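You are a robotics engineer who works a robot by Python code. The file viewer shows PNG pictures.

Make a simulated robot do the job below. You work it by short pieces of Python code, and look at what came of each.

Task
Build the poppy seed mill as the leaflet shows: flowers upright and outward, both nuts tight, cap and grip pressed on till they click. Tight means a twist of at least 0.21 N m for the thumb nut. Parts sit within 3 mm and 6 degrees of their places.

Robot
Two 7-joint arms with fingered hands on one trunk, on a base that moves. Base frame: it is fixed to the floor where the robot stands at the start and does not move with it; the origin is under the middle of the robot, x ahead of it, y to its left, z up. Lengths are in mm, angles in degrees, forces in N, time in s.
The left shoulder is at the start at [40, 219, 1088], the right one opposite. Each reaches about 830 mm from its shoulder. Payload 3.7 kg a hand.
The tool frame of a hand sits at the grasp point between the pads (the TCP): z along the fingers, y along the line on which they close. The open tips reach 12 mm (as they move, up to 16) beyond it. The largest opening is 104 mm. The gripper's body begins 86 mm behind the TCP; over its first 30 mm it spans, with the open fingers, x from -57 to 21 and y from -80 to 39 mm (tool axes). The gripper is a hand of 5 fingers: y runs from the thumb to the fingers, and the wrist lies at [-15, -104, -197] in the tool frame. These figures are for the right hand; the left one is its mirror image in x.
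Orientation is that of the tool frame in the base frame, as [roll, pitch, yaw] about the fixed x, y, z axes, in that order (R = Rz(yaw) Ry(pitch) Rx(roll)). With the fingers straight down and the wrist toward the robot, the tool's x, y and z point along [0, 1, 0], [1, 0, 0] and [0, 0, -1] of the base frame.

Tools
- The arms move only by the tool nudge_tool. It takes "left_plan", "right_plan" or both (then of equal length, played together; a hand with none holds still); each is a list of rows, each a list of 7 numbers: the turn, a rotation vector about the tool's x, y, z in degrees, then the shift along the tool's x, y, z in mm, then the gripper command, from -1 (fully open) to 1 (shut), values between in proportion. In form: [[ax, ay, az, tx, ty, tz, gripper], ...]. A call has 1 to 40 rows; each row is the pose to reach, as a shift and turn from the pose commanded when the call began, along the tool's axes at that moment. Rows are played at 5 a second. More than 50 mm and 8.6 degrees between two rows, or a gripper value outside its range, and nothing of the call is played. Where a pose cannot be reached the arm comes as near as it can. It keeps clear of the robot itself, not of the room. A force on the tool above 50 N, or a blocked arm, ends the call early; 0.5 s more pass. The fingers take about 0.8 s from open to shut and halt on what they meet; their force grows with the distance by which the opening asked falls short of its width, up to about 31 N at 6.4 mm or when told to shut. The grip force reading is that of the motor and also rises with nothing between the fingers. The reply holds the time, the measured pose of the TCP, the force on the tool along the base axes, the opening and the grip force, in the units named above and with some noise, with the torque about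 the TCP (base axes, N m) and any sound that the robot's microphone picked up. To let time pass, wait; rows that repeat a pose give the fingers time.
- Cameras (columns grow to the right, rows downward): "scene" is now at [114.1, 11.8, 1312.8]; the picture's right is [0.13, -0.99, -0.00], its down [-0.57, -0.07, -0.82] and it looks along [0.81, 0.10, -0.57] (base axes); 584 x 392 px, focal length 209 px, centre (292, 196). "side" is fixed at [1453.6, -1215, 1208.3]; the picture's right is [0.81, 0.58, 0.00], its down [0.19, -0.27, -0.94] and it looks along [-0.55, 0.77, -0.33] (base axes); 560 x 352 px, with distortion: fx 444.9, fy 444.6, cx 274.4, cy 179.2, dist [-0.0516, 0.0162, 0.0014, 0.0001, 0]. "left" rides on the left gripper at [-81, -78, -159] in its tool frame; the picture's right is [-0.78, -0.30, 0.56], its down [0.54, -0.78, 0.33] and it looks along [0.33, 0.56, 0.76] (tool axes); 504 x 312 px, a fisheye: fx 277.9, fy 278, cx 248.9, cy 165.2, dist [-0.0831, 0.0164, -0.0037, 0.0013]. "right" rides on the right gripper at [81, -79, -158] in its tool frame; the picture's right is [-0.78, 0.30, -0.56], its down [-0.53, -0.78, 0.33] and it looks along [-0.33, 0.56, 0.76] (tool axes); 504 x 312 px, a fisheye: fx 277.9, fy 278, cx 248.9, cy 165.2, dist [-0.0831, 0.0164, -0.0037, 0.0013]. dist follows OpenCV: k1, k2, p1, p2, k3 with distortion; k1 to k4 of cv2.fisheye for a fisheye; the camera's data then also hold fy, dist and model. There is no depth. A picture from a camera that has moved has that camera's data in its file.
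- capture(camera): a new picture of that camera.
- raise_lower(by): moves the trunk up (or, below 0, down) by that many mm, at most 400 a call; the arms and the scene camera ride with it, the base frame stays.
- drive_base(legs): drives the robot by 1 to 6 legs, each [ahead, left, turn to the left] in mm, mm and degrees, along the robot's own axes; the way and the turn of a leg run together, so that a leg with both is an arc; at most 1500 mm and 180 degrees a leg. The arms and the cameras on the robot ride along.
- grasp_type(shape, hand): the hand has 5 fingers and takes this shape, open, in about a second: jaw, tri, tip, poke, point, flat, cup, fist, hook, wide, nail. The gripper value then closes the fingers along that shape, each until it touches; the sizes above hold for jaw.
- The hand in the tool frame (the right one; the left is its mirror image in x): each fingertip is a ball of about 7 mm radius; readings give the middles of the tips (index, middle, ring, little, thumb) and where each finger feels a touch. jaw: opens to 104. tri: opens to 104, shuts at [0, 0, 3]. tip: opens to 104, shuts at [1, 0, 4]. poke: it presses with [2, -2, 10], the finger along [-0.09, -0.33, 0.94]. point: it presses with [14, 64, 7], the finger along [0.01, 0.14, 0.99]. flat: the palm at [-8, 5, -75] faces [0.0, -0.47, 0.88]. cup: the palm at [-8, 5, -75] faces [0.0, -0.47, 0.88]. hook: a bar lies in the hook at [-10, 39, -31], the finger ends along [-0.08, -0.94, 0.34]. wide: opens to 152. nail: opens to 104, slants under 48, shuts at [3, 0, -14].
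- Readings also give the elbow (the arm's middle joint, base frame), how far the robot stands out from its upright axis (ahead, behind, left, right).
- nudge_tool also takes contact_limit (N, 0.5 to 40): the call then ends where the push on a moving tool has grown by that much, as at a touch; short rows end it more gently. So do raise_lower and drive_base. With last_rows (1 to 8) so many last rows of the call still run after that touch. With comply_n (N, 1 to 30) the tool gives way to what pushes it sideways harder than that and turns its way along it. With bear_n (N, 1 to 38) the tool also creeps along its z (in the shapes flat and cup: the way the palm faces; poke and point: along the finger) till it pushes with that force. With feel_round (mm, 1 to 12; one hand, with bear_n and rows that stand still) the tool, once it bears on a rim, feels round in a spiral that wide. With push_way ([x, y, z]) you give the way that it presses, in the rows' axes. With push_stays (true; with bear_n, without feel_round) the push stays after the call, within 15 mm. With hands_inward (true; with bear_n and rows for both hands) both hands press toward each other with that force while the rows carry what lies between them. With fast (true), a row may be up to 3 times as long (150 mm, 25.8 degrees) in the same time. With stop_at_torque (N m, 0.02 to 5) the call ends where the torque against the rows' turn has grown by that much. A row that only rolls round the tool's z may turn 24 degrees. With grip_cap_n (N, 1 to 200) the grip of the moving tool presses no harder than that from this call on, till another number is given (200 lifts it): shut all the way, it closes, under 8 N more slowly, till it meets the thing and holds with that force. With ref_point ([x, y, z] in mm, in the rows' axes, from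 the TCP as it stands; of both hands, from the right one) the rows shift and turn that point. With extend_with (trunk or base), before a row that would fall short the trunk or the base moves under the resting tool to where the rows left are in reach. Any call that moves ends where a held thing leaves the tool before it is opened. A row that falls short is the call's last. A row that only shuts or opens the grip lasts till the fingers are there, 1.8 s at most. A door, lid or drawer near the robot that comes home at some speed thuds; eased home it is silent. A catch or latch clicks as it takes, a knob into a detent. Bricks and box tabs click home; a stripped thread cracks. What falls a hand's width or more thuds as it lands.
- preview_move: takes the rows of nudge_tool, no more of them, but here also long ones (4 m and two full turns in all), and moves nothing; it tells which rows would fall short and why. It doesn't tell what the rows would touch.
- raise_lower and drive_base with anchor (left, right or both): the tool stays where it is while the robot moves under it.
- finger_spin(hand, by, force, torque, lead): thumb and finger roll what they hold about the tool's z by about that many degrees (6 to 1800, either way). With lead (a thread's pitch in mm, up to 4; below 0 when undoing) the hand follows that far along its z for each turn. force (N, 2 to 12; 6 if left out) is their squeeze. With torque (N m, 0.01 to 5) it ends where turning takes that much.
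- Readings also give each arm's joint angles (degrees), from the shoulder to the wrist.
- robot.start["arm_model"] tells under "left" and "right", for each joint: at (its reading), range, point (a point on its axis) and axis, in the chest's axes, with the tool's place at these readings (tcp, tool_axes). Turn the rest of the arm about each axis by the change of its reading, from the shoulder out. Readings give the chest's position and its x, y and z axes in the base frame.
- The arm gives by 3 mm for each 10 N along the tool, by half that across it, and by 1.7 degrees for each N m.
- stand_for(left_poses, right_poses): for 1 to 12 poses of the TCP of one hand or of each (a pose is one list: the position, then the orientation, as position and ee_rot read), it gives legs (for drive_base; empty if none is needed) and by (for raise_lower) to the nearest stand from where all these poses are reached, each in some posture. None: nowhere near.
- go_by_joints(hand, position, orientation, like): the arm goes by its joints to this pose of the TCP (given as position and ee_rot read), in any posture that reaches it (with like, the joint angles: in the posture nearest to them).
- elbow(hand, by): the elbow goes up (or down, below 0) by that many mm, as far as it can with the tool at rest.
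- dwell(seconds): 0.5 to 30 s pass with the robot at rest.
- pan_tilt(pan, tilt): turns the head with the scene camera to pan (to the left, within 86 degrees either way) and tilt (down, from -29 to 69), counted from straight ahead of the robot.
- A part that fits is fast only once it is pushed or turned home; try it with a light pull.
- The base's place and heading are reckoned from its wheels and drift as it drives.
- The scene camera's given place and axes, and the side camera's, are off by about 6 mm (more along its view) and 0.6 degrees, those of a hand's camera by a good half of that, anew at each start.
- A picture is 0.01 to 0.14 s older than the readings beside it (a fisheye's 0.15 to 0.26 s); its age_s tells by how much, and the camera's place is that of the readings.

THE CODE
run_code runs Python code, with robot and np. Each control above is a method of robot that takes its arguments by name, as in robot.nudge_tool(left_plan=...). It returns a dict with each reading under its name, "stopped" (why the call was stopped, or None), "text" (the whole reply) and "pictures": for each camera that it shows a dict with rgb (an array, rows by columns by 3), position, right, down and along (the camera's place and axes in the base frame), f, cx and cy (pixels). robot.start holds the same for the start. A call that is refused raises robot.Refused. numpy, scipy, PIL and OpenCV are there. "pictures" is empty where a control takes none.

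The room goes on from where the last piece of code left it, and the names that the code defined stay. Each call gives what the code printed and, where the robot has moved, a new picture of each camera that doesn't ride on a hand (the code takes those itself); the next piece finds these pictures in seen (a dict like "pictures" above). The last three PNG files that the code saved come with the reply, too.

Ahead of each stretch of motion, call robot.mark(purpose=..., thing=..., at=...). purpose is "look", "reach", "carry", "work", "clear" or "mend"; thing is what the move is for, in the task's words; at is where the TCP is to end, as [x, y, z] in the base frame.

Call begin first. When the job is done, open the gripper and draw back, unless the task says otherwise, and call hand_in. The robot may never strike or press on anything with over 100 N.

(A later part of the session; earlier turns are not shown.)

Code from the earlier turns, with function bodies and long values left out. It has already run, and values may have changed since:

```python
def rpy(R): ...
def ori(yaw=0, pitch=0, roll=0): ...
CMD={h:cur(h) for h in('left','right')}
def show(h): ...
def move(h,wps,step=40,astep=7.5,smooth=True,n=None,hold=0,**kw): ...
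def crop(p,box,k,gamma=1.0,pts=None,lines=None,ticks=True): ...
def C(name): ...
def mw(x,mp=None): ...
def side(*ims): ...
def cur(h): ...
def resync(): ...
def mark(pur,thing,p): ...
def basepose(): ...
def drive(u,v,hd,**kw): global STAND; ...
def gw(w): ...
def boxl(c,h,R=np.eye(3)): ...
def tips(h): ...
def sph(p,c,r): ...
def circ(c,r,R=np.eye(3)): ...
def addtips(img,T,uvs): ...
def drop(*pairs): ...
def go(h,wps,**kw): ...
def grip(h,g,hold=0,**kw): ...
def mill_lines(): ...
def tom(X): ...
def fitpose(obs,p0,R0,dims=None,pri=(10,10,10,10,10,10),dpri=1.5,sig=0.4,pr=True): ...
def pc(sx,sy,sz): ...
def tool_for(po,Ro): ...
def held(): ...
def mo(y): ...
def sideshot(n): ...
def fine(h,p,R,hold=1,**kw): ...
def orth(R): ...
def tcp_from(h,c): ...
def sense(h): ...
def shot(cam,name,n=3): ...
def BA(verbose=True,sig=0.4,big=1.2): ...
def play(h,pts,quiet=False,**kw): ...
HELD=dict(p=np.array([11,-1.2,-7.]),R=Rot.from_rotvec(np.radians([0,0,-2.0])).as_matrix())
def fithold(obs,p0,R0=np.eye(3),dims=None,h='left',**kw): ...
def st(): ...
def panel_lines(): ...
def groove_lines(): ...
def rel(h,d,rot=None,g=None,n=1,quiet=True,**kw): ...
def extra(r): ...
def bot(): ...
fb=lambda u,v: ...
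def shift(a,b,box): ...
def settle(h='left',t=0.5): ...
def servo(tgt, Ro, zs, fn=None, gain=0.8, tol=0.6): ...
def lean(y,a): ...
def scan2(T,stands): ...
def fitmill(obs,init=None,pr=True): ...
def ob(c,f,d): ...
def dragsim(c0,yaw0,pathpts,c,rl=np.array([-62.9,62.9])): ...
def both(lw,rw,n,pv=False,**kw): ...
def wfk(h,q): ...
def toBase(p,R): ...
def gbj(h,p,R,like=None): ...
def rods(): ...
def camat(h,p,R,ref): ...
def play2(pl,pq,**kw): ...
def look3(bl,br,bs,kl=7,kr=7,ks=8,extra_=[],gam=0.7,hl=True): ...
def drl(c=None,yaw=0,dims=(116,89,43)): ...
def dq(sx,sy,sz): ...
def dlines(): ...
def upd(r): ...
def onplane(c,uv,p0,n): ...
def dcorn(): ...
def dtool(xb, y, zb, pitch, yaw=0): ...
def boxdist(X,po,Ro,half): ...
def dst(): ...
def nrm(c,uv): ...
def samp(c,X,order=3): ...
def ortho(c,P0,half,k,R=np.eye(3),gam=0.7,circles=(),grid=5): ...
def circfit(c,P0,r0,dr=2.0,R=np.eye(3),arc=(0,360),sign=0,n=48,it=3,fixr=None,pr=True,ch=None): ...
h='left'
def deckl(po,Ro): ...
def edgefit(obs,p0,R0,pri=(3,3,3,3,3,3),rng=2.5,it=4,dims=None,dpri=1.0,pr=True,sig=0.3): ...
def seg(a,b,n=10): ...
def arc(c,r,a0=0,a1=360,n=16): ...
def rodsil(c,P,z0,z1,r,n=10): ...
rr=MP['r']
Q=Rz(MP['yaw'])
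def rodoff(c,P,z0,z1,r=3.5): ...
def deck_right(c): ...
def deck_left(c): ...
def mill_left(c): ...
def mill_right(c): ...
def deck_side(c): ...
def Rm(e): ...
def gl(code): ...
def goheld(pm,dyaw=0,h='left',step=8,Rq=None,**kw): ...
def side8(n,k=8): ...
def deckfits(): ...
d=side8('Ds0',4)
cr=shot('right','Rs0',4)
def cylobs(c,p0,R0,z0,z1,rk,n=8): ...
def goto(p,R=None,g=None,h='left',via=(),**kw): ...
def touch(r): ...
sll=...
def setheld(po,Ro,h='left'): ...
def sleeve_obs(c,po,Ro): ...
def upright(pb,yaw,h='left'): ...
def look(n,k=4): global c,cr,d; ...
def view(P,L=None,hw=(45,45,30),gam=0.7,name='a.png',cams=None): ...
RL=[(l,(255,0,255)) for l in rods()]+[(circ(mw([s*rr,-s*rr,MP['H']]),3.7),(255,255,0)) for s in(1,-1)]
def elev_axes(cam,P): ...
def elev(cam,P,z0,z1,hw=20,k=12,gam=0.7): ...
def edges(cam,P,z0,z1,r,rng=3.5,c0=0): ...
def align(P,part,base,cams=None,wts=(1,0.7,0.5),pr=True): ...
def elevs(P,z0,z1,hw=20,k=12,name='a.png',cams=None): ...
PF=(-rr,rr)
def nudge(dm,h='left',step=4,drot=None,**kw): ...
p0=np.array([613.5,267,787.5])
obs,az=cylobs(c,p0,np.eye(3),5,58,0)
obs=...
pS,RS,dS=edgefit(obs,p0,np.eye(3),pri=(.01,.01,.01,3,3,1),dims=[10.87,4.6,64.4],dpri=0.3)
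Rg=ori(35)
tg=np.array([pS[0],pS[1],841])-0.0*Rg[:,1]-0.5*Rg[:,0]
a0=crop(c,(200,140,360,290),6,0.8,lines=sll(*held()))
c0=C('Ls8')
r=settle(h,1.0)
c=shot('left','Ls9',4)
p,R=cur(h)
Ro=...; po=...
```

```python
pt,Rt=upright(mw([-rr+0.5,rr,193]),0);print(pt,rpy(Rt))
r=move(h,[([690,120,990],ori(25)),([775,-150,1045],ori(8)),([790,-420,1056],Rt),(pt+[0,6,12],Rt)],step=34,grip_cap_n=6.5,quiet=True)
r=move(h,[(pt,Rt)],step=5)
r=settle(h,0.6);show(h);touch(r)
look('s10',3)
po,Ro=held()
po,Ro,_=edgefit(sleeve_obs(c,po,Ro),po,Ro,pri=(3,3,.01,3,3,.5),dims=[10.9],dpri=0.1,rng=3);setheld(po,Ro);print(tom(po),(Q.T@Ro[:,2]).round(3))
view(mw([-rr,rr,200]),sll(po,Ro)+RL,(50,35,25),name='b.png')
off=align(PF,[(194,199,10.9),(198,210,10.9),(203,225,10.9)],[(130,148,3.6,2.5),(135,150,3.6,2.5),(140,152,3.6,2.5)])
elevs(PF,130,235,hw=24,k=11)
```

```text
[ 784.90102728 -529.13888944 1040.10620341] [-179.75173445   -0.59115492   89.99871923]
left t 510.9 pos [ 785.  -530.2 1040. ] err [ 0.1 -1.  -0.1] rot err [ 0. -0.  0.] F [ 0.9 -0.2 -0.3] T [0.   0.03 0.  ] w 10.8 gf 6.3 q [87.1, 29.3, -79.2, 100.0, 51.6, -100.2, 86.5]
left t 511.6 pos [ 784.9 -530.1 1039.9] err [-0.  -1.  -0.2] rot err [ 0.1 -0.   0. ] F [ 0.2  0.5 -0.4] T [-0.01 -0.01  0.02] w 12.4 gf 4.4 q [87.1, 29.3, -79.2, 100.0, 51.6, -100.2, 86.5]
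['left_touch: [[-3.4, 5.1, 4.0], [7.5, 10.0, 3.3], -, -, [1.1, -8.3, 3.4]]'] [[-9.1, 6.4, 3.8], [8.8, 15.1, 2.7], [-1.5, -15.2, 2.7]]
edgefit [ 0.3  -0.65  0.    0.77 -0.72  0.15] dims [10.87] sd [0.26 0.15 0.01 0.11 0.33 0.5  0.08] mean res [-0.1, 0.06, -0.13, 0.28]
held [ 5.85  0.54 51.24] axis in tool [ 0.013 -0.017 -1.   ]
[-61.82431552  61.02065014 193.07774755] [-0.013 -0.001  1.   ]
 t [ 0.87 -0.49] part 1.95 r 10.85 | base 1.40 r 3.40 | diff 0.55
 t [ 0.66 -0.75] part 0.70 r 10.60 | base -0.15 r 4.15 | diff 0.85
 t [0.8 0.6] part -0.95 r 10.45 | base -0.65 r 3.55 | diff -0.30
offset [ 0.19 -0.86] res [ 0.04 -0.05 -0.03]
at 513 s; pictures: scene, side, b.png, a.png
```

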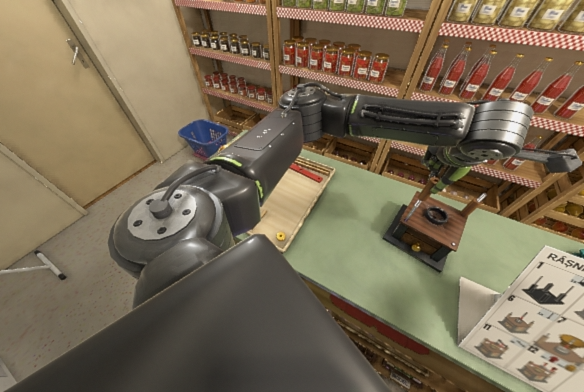

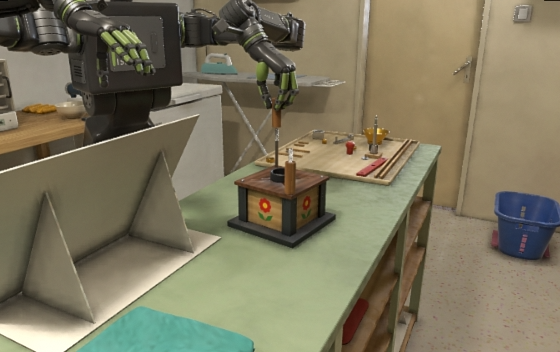

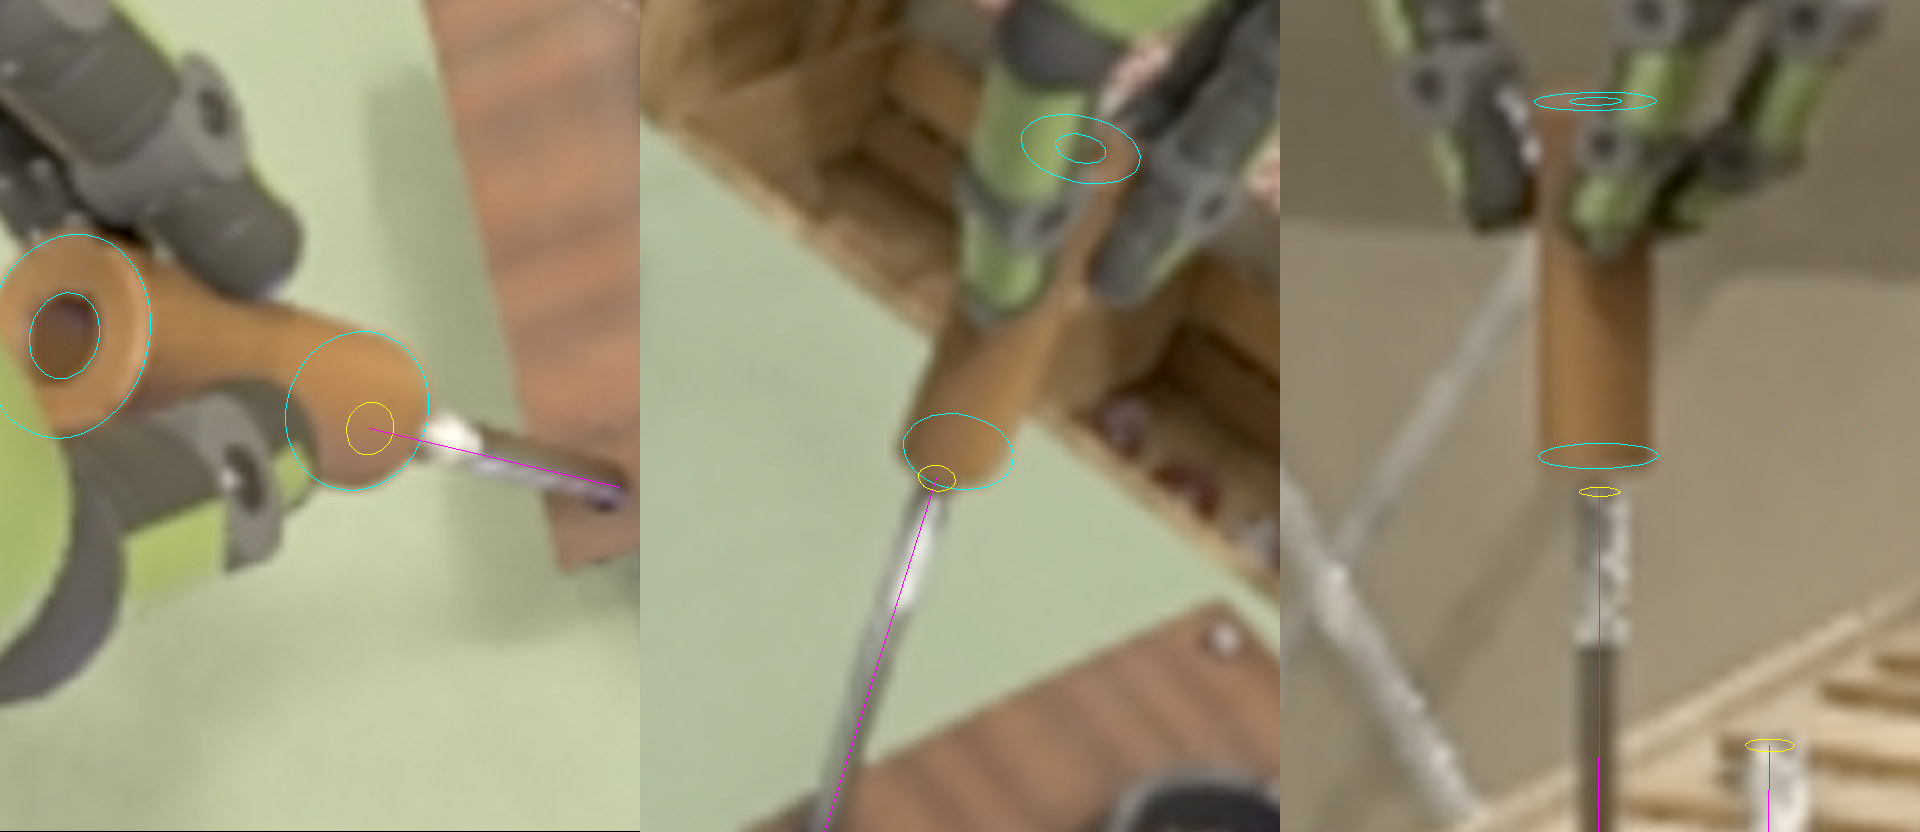

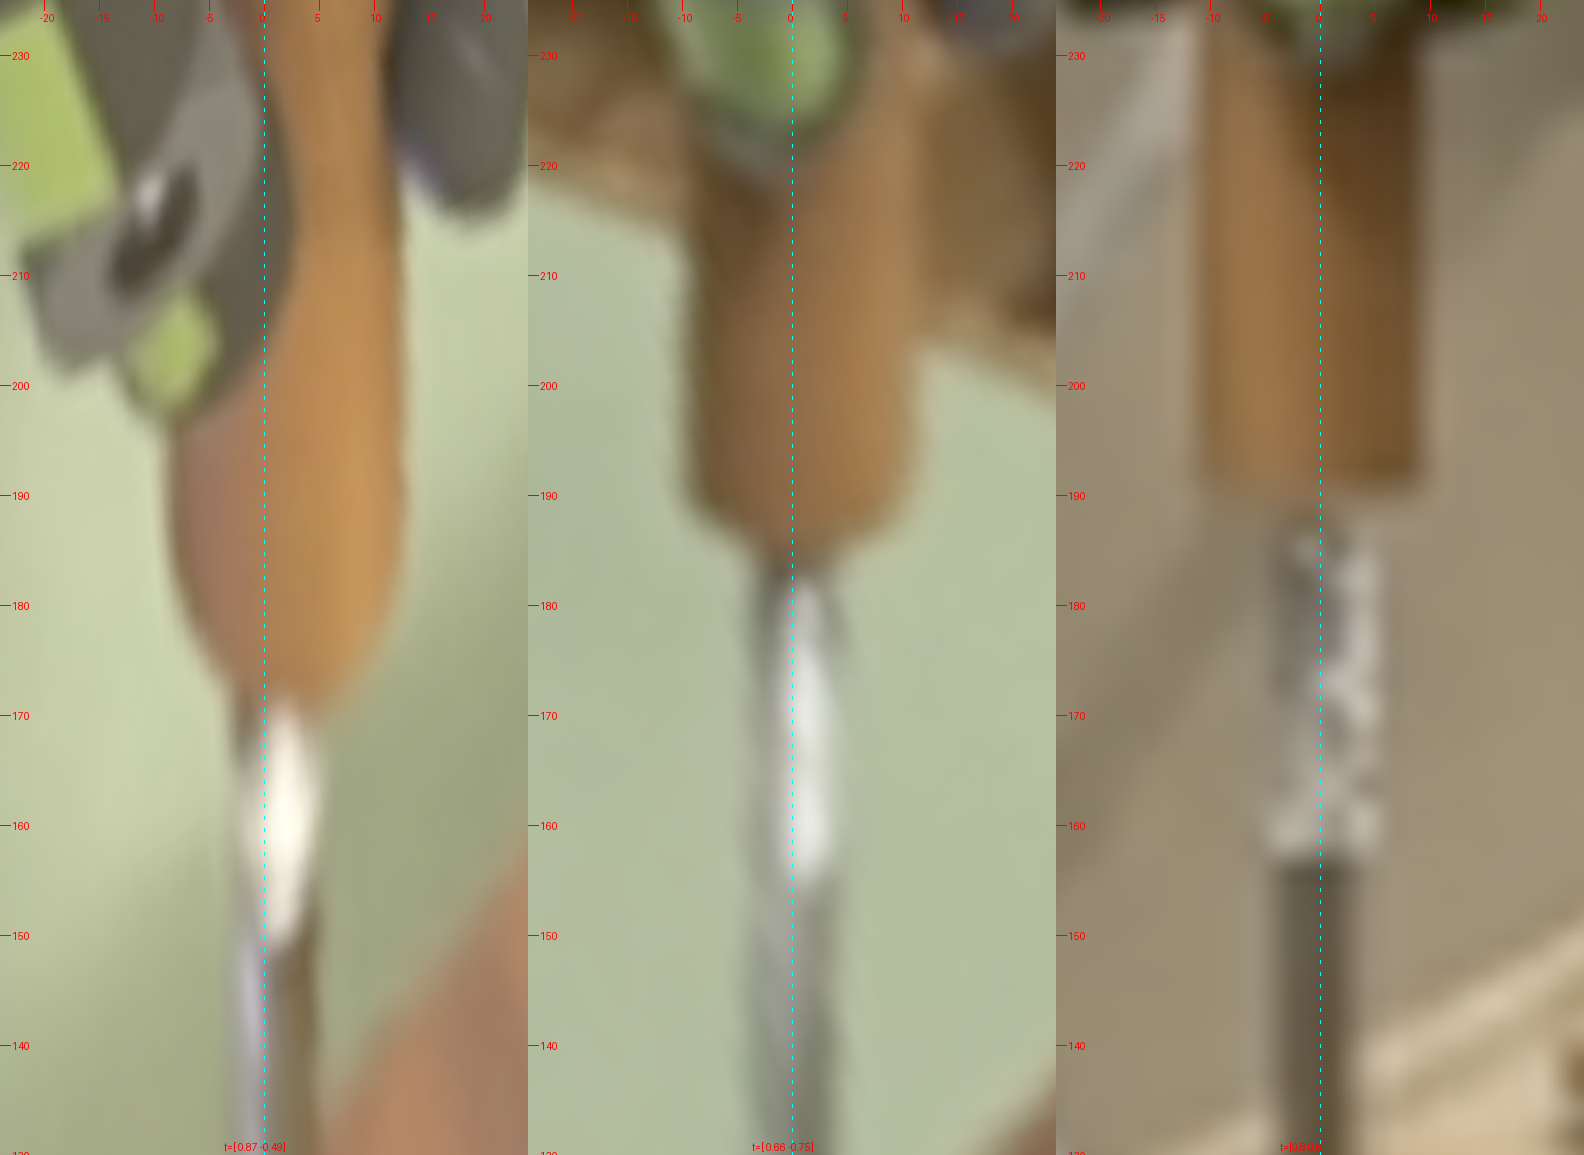

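```python
r=nudge([0,0.4,-18],step=2.5,contact_limit=2);print(tom(held()[0]))
look('s11',2)
po,Ro=held()
po,Ro,_=edgefit(sleeve_obs(c,po,Ro),po,Ro,pri=(3,3,.01,3,3,1.5),dims=[10.9],dpri=0.1,rng=3);print(tom(po),(Q.T@Ro[:,2]).round(3))
elevs(PF,130,235,hw=24,k=9)
```

```text
left t 516.6 pos [ 785.7 -530.3 1021.3] err [ 0.7 -1.6 -0.8] rot err [-0.  -0.1 -0.1] F [ 0.7  0.1 -0.3] T [-0.03 -0.04 -0.02] w 10.9 gf 4.5 q [85.6, 29.7, -81.0, 100.4, 50.2, -98.4, 87.9]
[-60.91768395  60.90739516 174.35178261]
edgefit [ 1.16 -0.5   0.   -0.04  0.6   0.87] dims [10.89] sd [0.39 0.14 0.01 0.12 0.63 1.2  0.08] mean res [-0.17, 0.01, 0.09, 0.15]
[-60.80656191  61.5773112  175.23684574] [-0.031 -0.014  0.999]
at 517 s; pictures: scene, side, a.png
```

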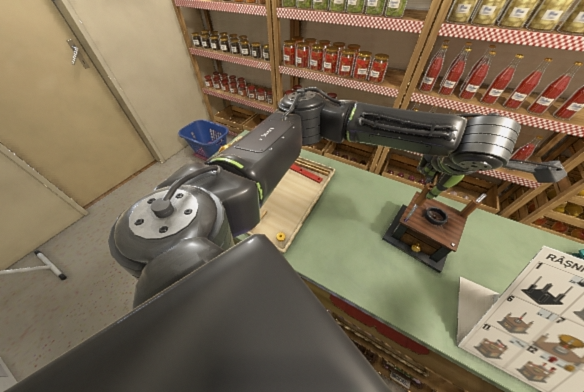

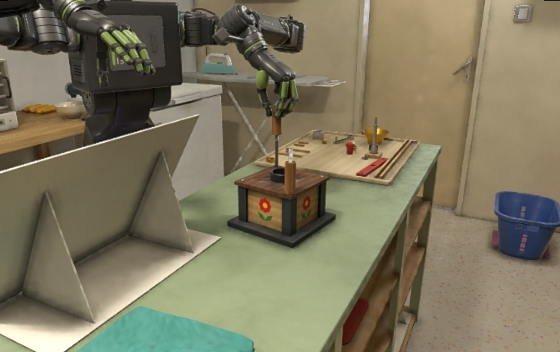

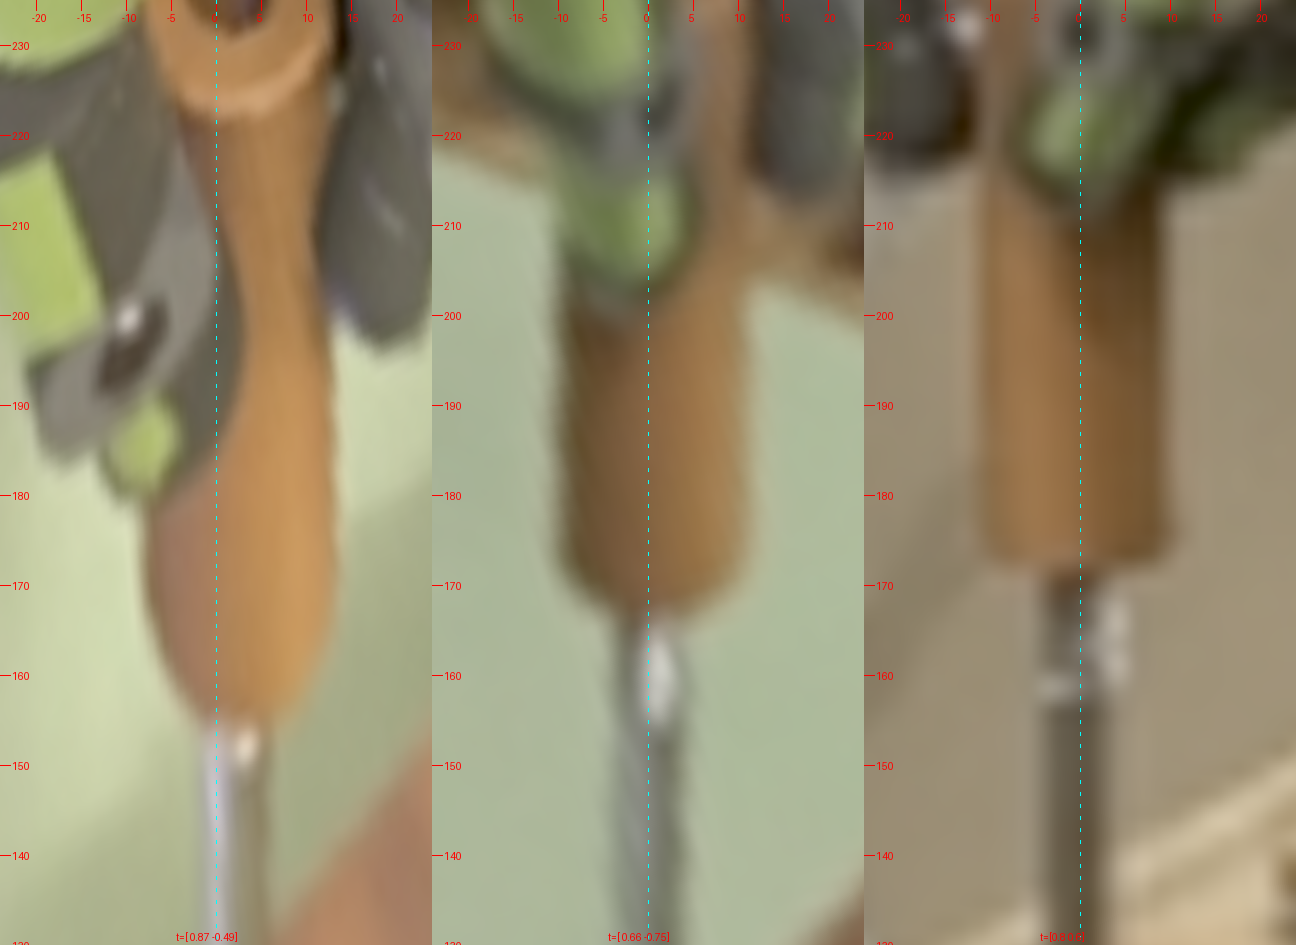

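```python
r=nudge([-0.3,0.6,-75],step=6,contact_limit=3,quiet=True);print(tom(held()[0]))
if not r['stopped']: r=nudge([0,0,-10],step=2,contact_limit=2)
print(tom(held()[0]));look('s12',2)
view(mw([-rr,rr,130]),None,(80,50,35))
c7=C('Ls7')
p0=np.array([629.5,185.9,787.8]);v=c7['position']-p0;az=np.degrees(np.arctan2(v[1],v[0]));print(az,v)
obs=[(c7,lambda d:arc([0,0,d[2]],d[0],az+90,az+270,16)),(c7,lambda d:arc([0,0,d[2]],d[1],0,360,24)),(c7,lambda d:arc([0,0,0],d[0],az-60,az+60,10))]
pR,RR,dR=edgefit(obs,p0,np.eye(3),pri=(.01,.01,.01,3,3,.01),dims=[22,15.5,27],dpri=3);print(pR)
side(crop(c7,(355,180,425,255),12,1.3),crop(c7,(355,180,425,255),12,0.45,lines=[circ(pR,dR[0]),circ(pR+[0,0,dR[2]],dR[0]),circ(pR+[0,0,dR[2]],dR[1]),circ(pR,dR[1])])).save('b.png')
```

```text
[-62.01287263  61.72641553  99.51939577]
left t 524.5 pos [ 784.1 -529.5  940.7] err [0. 0. 0.] rot err [0. 0. 0.] F [0.7 0.1 0.1] T [ 0.02  0.01 -0.01] w 11.3 gf 5.9 q [78.2, 29.8, -86.0, 99.5, 42.7, -91.8, 91.7]
  | stopped in row 5 (left hand): the force on the tool changed by as much as was asked; the commanded pose now lies on the row's line, as far along as the tool got
[-62.70475305  61.30624661  93.7624152 ]
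-141.05650731010576 [-35.8914079  -29.00572639 260.90534929]
edgefit [-0.    0.   -0.    2.1   1.31  0.  ] dims [24.3  18.55  3.72] sd [0.01 0.01 0.01 0.44 0.34 0.01 0.38 0.26 3.23] mean res [-0.02, -0.12, 0.11]
[631.60042524 187.21043954 787.80000744]
at 525 s; pictures: scene, side, a.png, b.png
```

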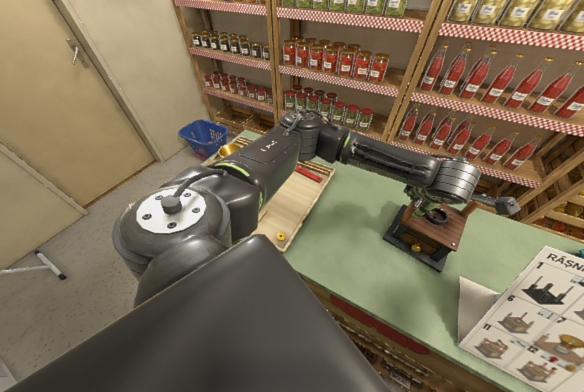

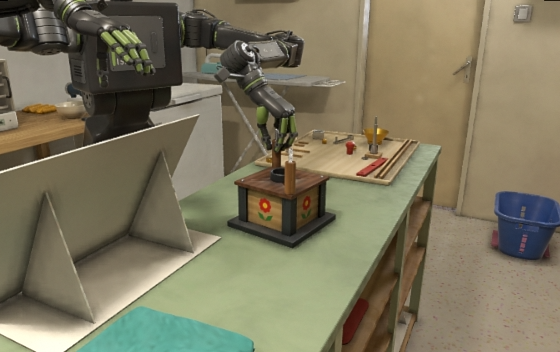

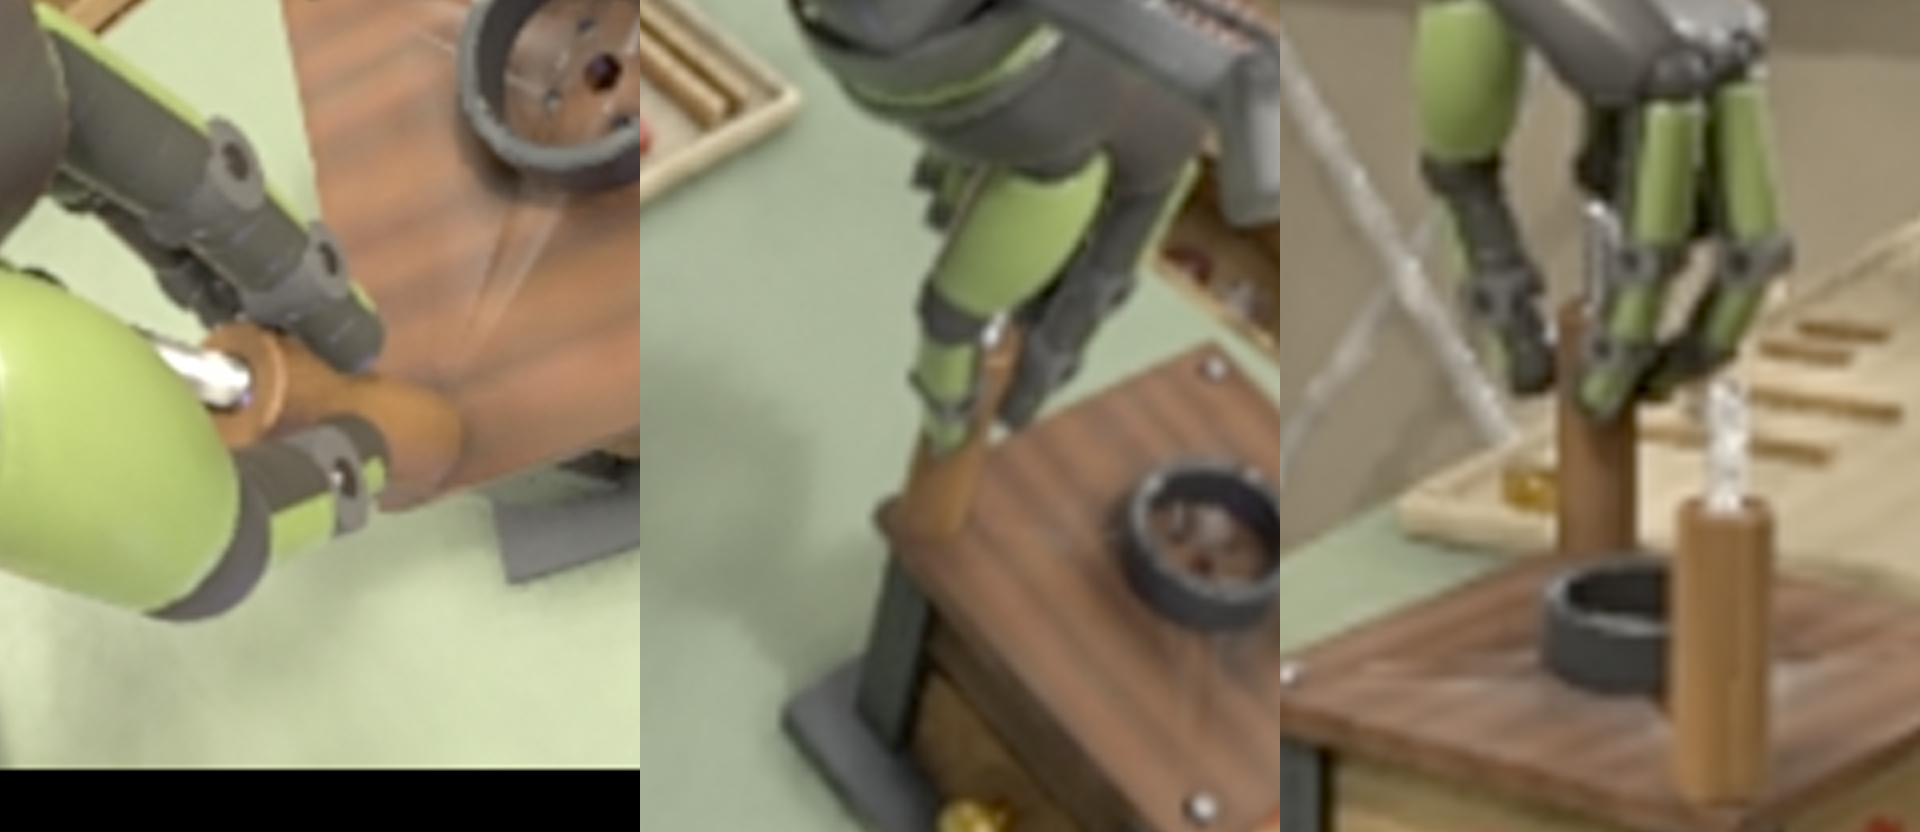

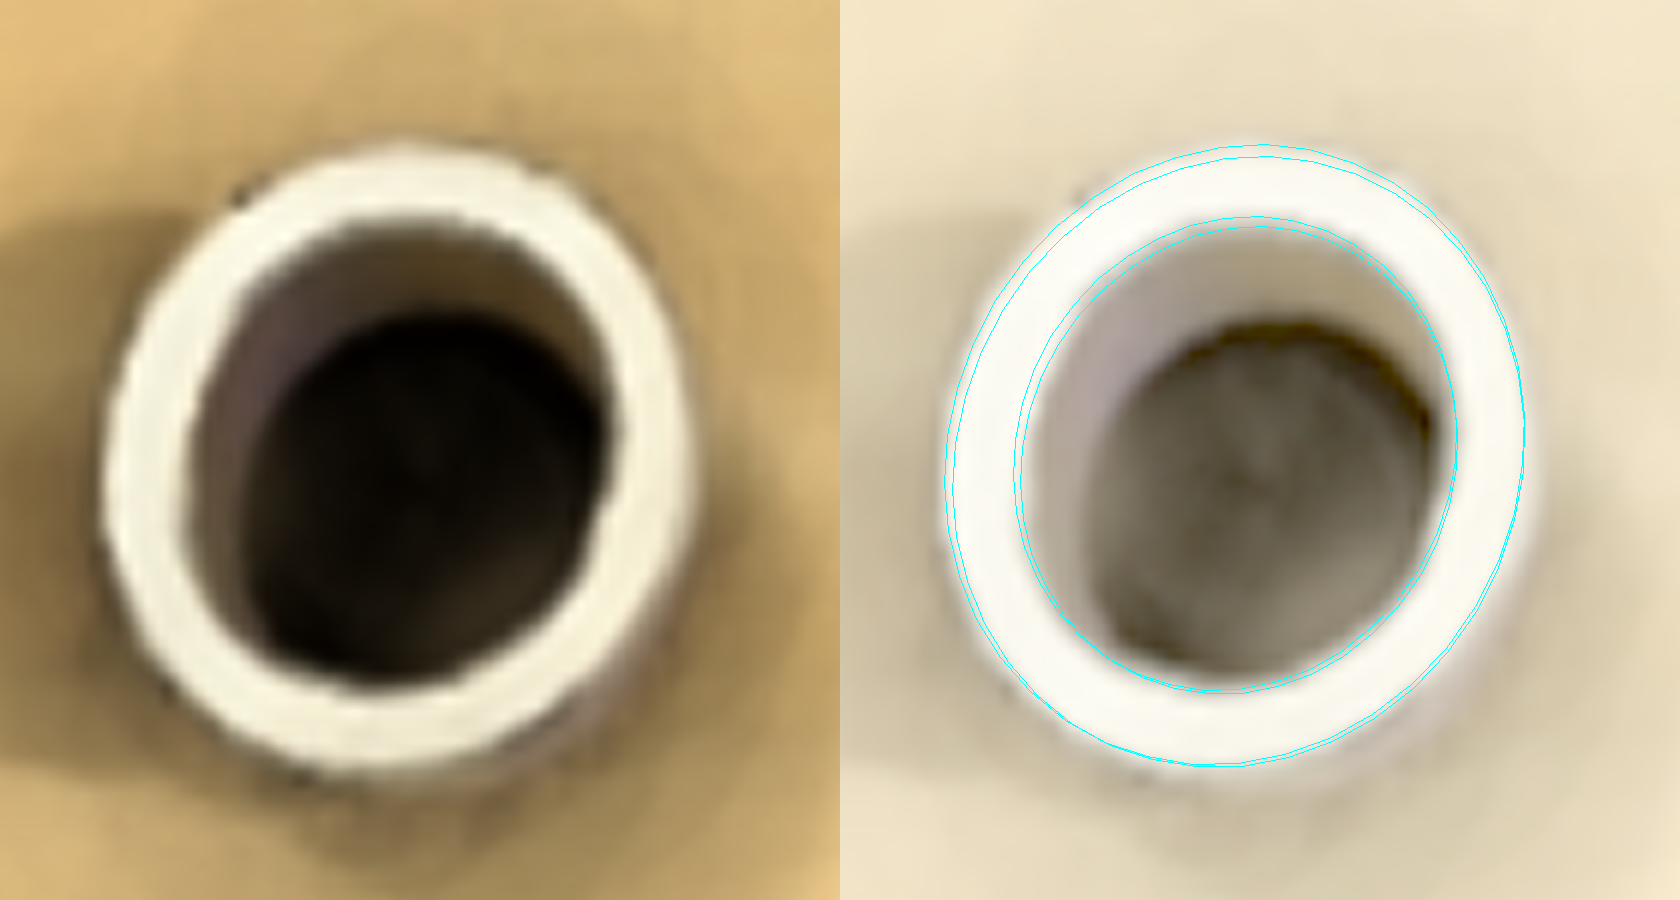

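```python
p,R=CMD[h]
mark('clear','sleeve',p+[0,0,72])
r=move(h,[(p+R@[3,0,0],R,gw(44))],quiet=True,n=1)
p,R=CMD[h]
r=move(h,[(p+[0,0,70],R)],step=25,quiet=True)
mark('reach','grinding ring',[629,185,814])
r=move(h,[([790,-380,1025],ori(3)),([770,-150,1000],ori(10)),([690,80,930],ori(25)),([629,185,862],ori(35),gw(66))],step=42)
settle(h,0.6);show(h)
look('r0',4)
p0=np.array([629,185,788]);v=c['position']-p0;az=np.degrees(np.arctan2(v[1],v[0]));print(az,v)
def ringl(po,Ro,H=27,r0=22,r1=16.8): return [circ(po,r0,Ro),circ(po+Ro@[0,0,H],r0,Ro),circ(po+Ro@[0,0,H],r1,Ro)]
crop(c,(220,130,380,280),8,0.9,lines=ringl(p0,np.eye(3))).save('a.png')
```

```text
left t 532.1 pos [628.1 186.7 862.1] err [-0.9  1.7  0.1] rot err [-0.2  0.2  0.2] F [-0.2 -0.3  0.4] T [ 0.01 -0.01  0.01] w 64.2 gf 0.0 q [78.0, 126.8, -115.5, 95.6, 58.7, -24.4, 53.2]
left t 532.8 pos [628.  186.7 862.1] err [-1.   1.7  0.1] rot err [-0.2  0.2  0.2] F [-0.1  0.   0.7] T [-0.04  0.01  0.  ] w 64.2 gf 0.1 q [78.0, 126.9, -115.5, 95.7, 58.7, -24.4, 53.2]
-99.05901528723729 [ -17.29530293 -108.47499218  232.50292086]
at 534 s; pictures: scene, side, a.png
```

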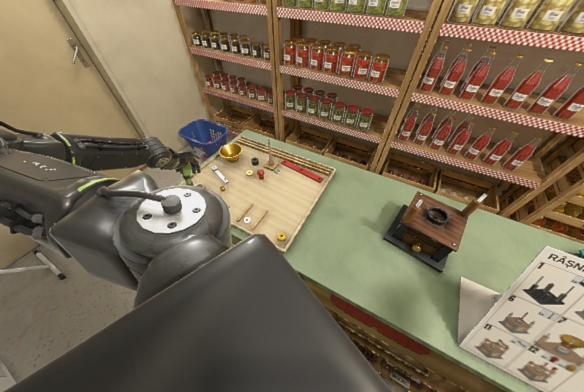

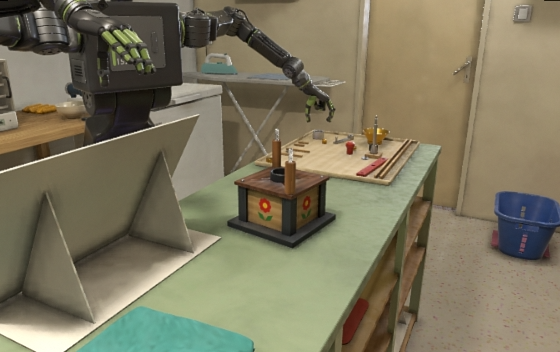

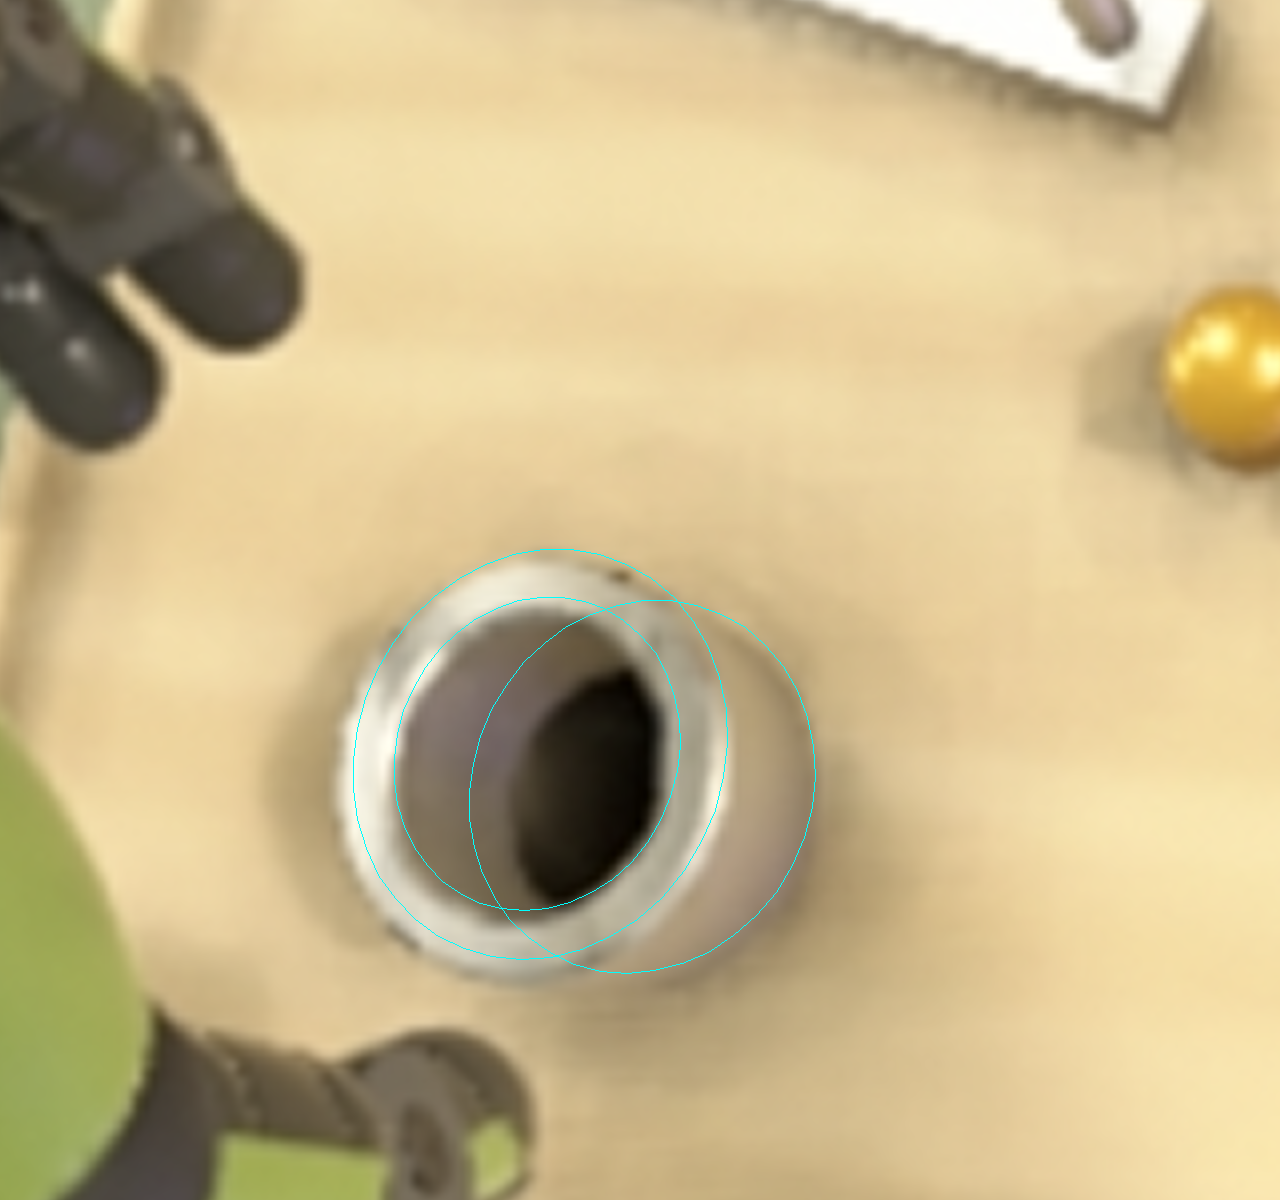

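```python
p0=np.array([627.5,185.5,788])
obs=[(c,lambda d:arc([0,0,d[2]],d[0],az+100,az+260,16)),(c,lambda d:arc([0,0,d[2]],d[1],0,360,24)),(c,lambda d:arc([0,0,0],d[0],az-30,az+60,10)),(c,lambda d:arc([0,0,0],d[1],az+140,az+220,10))]
pR,RR,dR=edgefit(obs,p0,np.eye(3),pri=(.01,.01,.01,3,3,.01),dims=[22.5,16.5,28],dpri=3,rng=2);print(pR)
crop(c,(240,180,340,270),10,0.9,lines=ringl(pR,np.eye(3),dR[2],dR[0],dR[1])).save('a.png')
# collar from the picture taken over the mill
c5=C('Le7');p5=mw([0.5,0,93.3]);v=c5['position']-p5;a5=np.degrees(np.arctan2(v[1],v[0]))
obs=[(c5,lambda d:arc([0,0,d[2]],d[1],a5+110,a5+220,12)),(c5,lambda d:arc([0,0,d[2]],d[1],a5-60,a5+40,12)),(c5,lambda d:arc([0,0,0],d[0],a5-20,a5+70,10)),(c5,lambda d:arc([0,0,0],d[1],a5+130,a5+220,10)),(c5,lambda d:arc([0,0,d[2]],d[0],a5-40,a5+60,10))]
pC,_,dC=edgefit(obs,p5,np.eye(3),pri=(.01,.01,.01,3,3,.01),dims=[27,23.3,15],dpri=3,rng=2);print(tom(pC))
crop(c5,(205,165,305,265),9,0.6,lines=ringl(pC,np.eye(3),dC[2],dC[0],dC[1])).save('b.png')
elevs((0,0),80,130,hw=40,k=10,cams=(cr,d),name='c.png')
```

```text
edgefit [-0.    0.   -0.   -0.16 -1.07 -0.  ] dims [21.99 16.45 29.73] sd [0.01 0.01 0.01 0.11 0.18 0.01 0.18 0.11 0.58] mean res [-0.1, -0.09, 0.17, 0.13]
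[627.34267329 184.42990892 787.99999624]
edgefit [ 0.   -0.   -0.   -0.39  0.01  0.  ] dims [28.05 23.78 15.74] sd [0.01 0.01 0.01 0.13 0.13 0.01 0.12 0.08 0.19] mean res [0.07, 0.05, -0.05, -0.02, -0.0]
[ 1.13549365e-01 -6.56077406e-02  9.33000023e+01]
at 534 s; pictures: a.png, b.png, c.png
```

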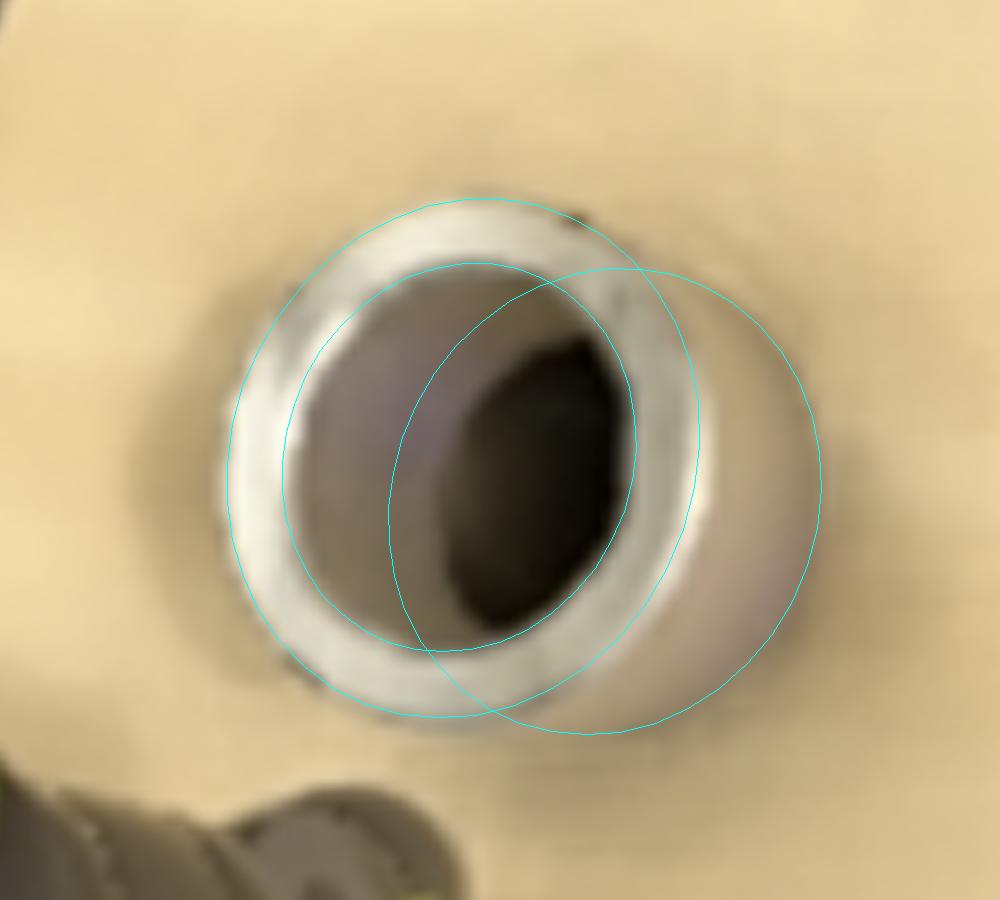

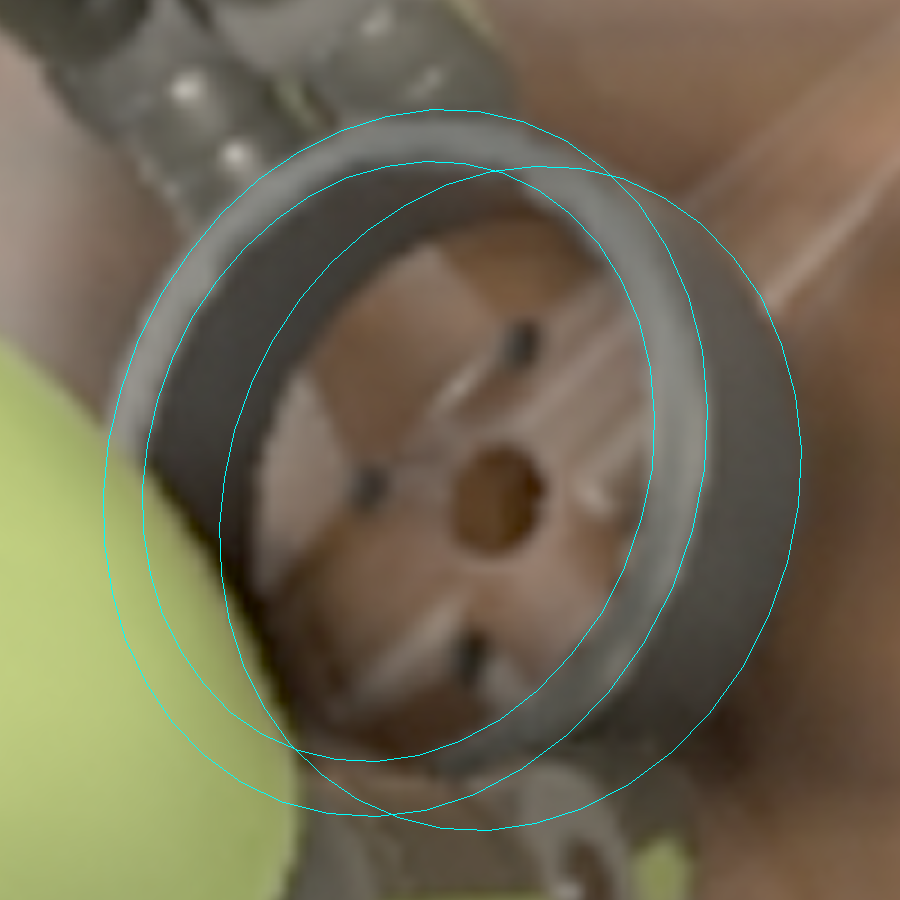

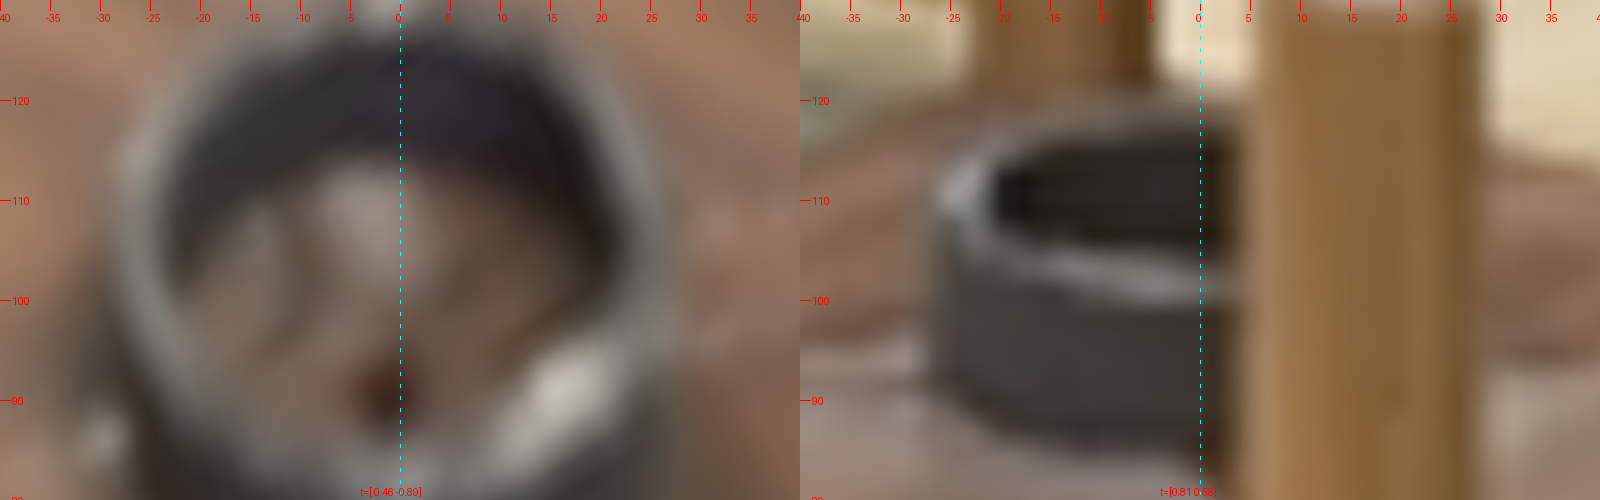

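```python
def approach(tg,Rg,g,dz=10,h='left',step=12,cl=3):
    r=goto(np.array(tg)+[0,0,dz],Rg,g,h=h,step=step,contact_limit=cl,quiet=True)
    if r['stopped']: return r
    e=cur(h)[0]-(np.array(tg)+[0,0,dz]);p,R=CMD[h];print('miss',e.round(1))
    return move(h,[(p-[0.7*e[0],0.7*e[1],dz+e[2]],R)],step=4,contact_limit=cl)
Rg=ori(35);tg=np.array([pR[0],pR[1],815.8])-0.7*Rg[:,1]
r=approach(tg,Rg,gw(62));print('off',(cur(h)[0]-tg).round(1))
if not r['stopped']:
    r=grip(h,1,hold=1,grip_cap_n=9);touch(r)
    p2,R2=cur(h);HELD.update(p=R2.T@(pR-p2),R=R2.T);print(HELD['p'])
    mark('carry','grinding ring',mw([0,0,93.3+28]))
    p,R=CMD[h]
    r=move(h,[(p+[0,0,10],R),(p+[8,-5,60],R)],step=15)
    r=settle(h,0.5);touch(r)
    c=shot('left','Lr1',4)
    po,Ro=held()
    crop(c,(200,150,340,280),8,0.9,lines=ringl(po,Ro,29.7,22.3,16.5)).save('a.png')
```

```text
miss [-0.4 -2.6  1.1]
left t 539.2 pos [626.2 184.1 814.4] err [-1.9 -0.  -0.1] rot err [-0.2 -0.   0.2] F [ 0.3 -0.2 -0.3] T [0.   0.03 0.02] w 61.5 gf 0.1 q [87.8, 124.8, -127.0, 91.4, 48.8, -21.5, 59.1]
off [-0.5  0.1 -1.4]
left t 541.2 pos [626.6 184.1 814.7] err [-1.5 -0.1  0.1] rot err [-0.3 -0.   0.2] F [0.2 0.5 0.4] T [-0.    0.03  0.02] w 39.2 gf 6.1 q [87.8, 124.8, -127.0, 91.4, 48.8, -21.6, 59.1]
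['left_touch: [[-7.3, 21.6, 3.8], [8.7, 20.5, 4.2], -, -, [0.3, -22.9, 3.5]]'] [[-9.4, 25.5, 4.7], [9.0, 25.6, 3.9], [-0.4, -28.3, 3.1]]
[-0.0373961   0.68446168 26.72391073]
left t 542.8 pos [633.7 180.  875.4] err [-2.4  0.9  0.8] rot err [-0.1  0.   0.2] F [-1.2 -0.4 -1.8] T [ 0.02 -0.02 -0.02] w 38.3 gf 8.8 q [77.2, 127.4, -112.9, 97.5, 58.9, -26.2, 53.1]
['left_touch: [[-6.8, 20.7, 3.7], [7.4, 21.8, 4.5], -, -, [1.5, -22.8, 2.9]]'] [[-9.4, 25.5, 4.7], [9.0, 25.6, 3.9], [-0.4, -28.3, 3.1]]
at 544 s; pictures: scene, side, a.png
```

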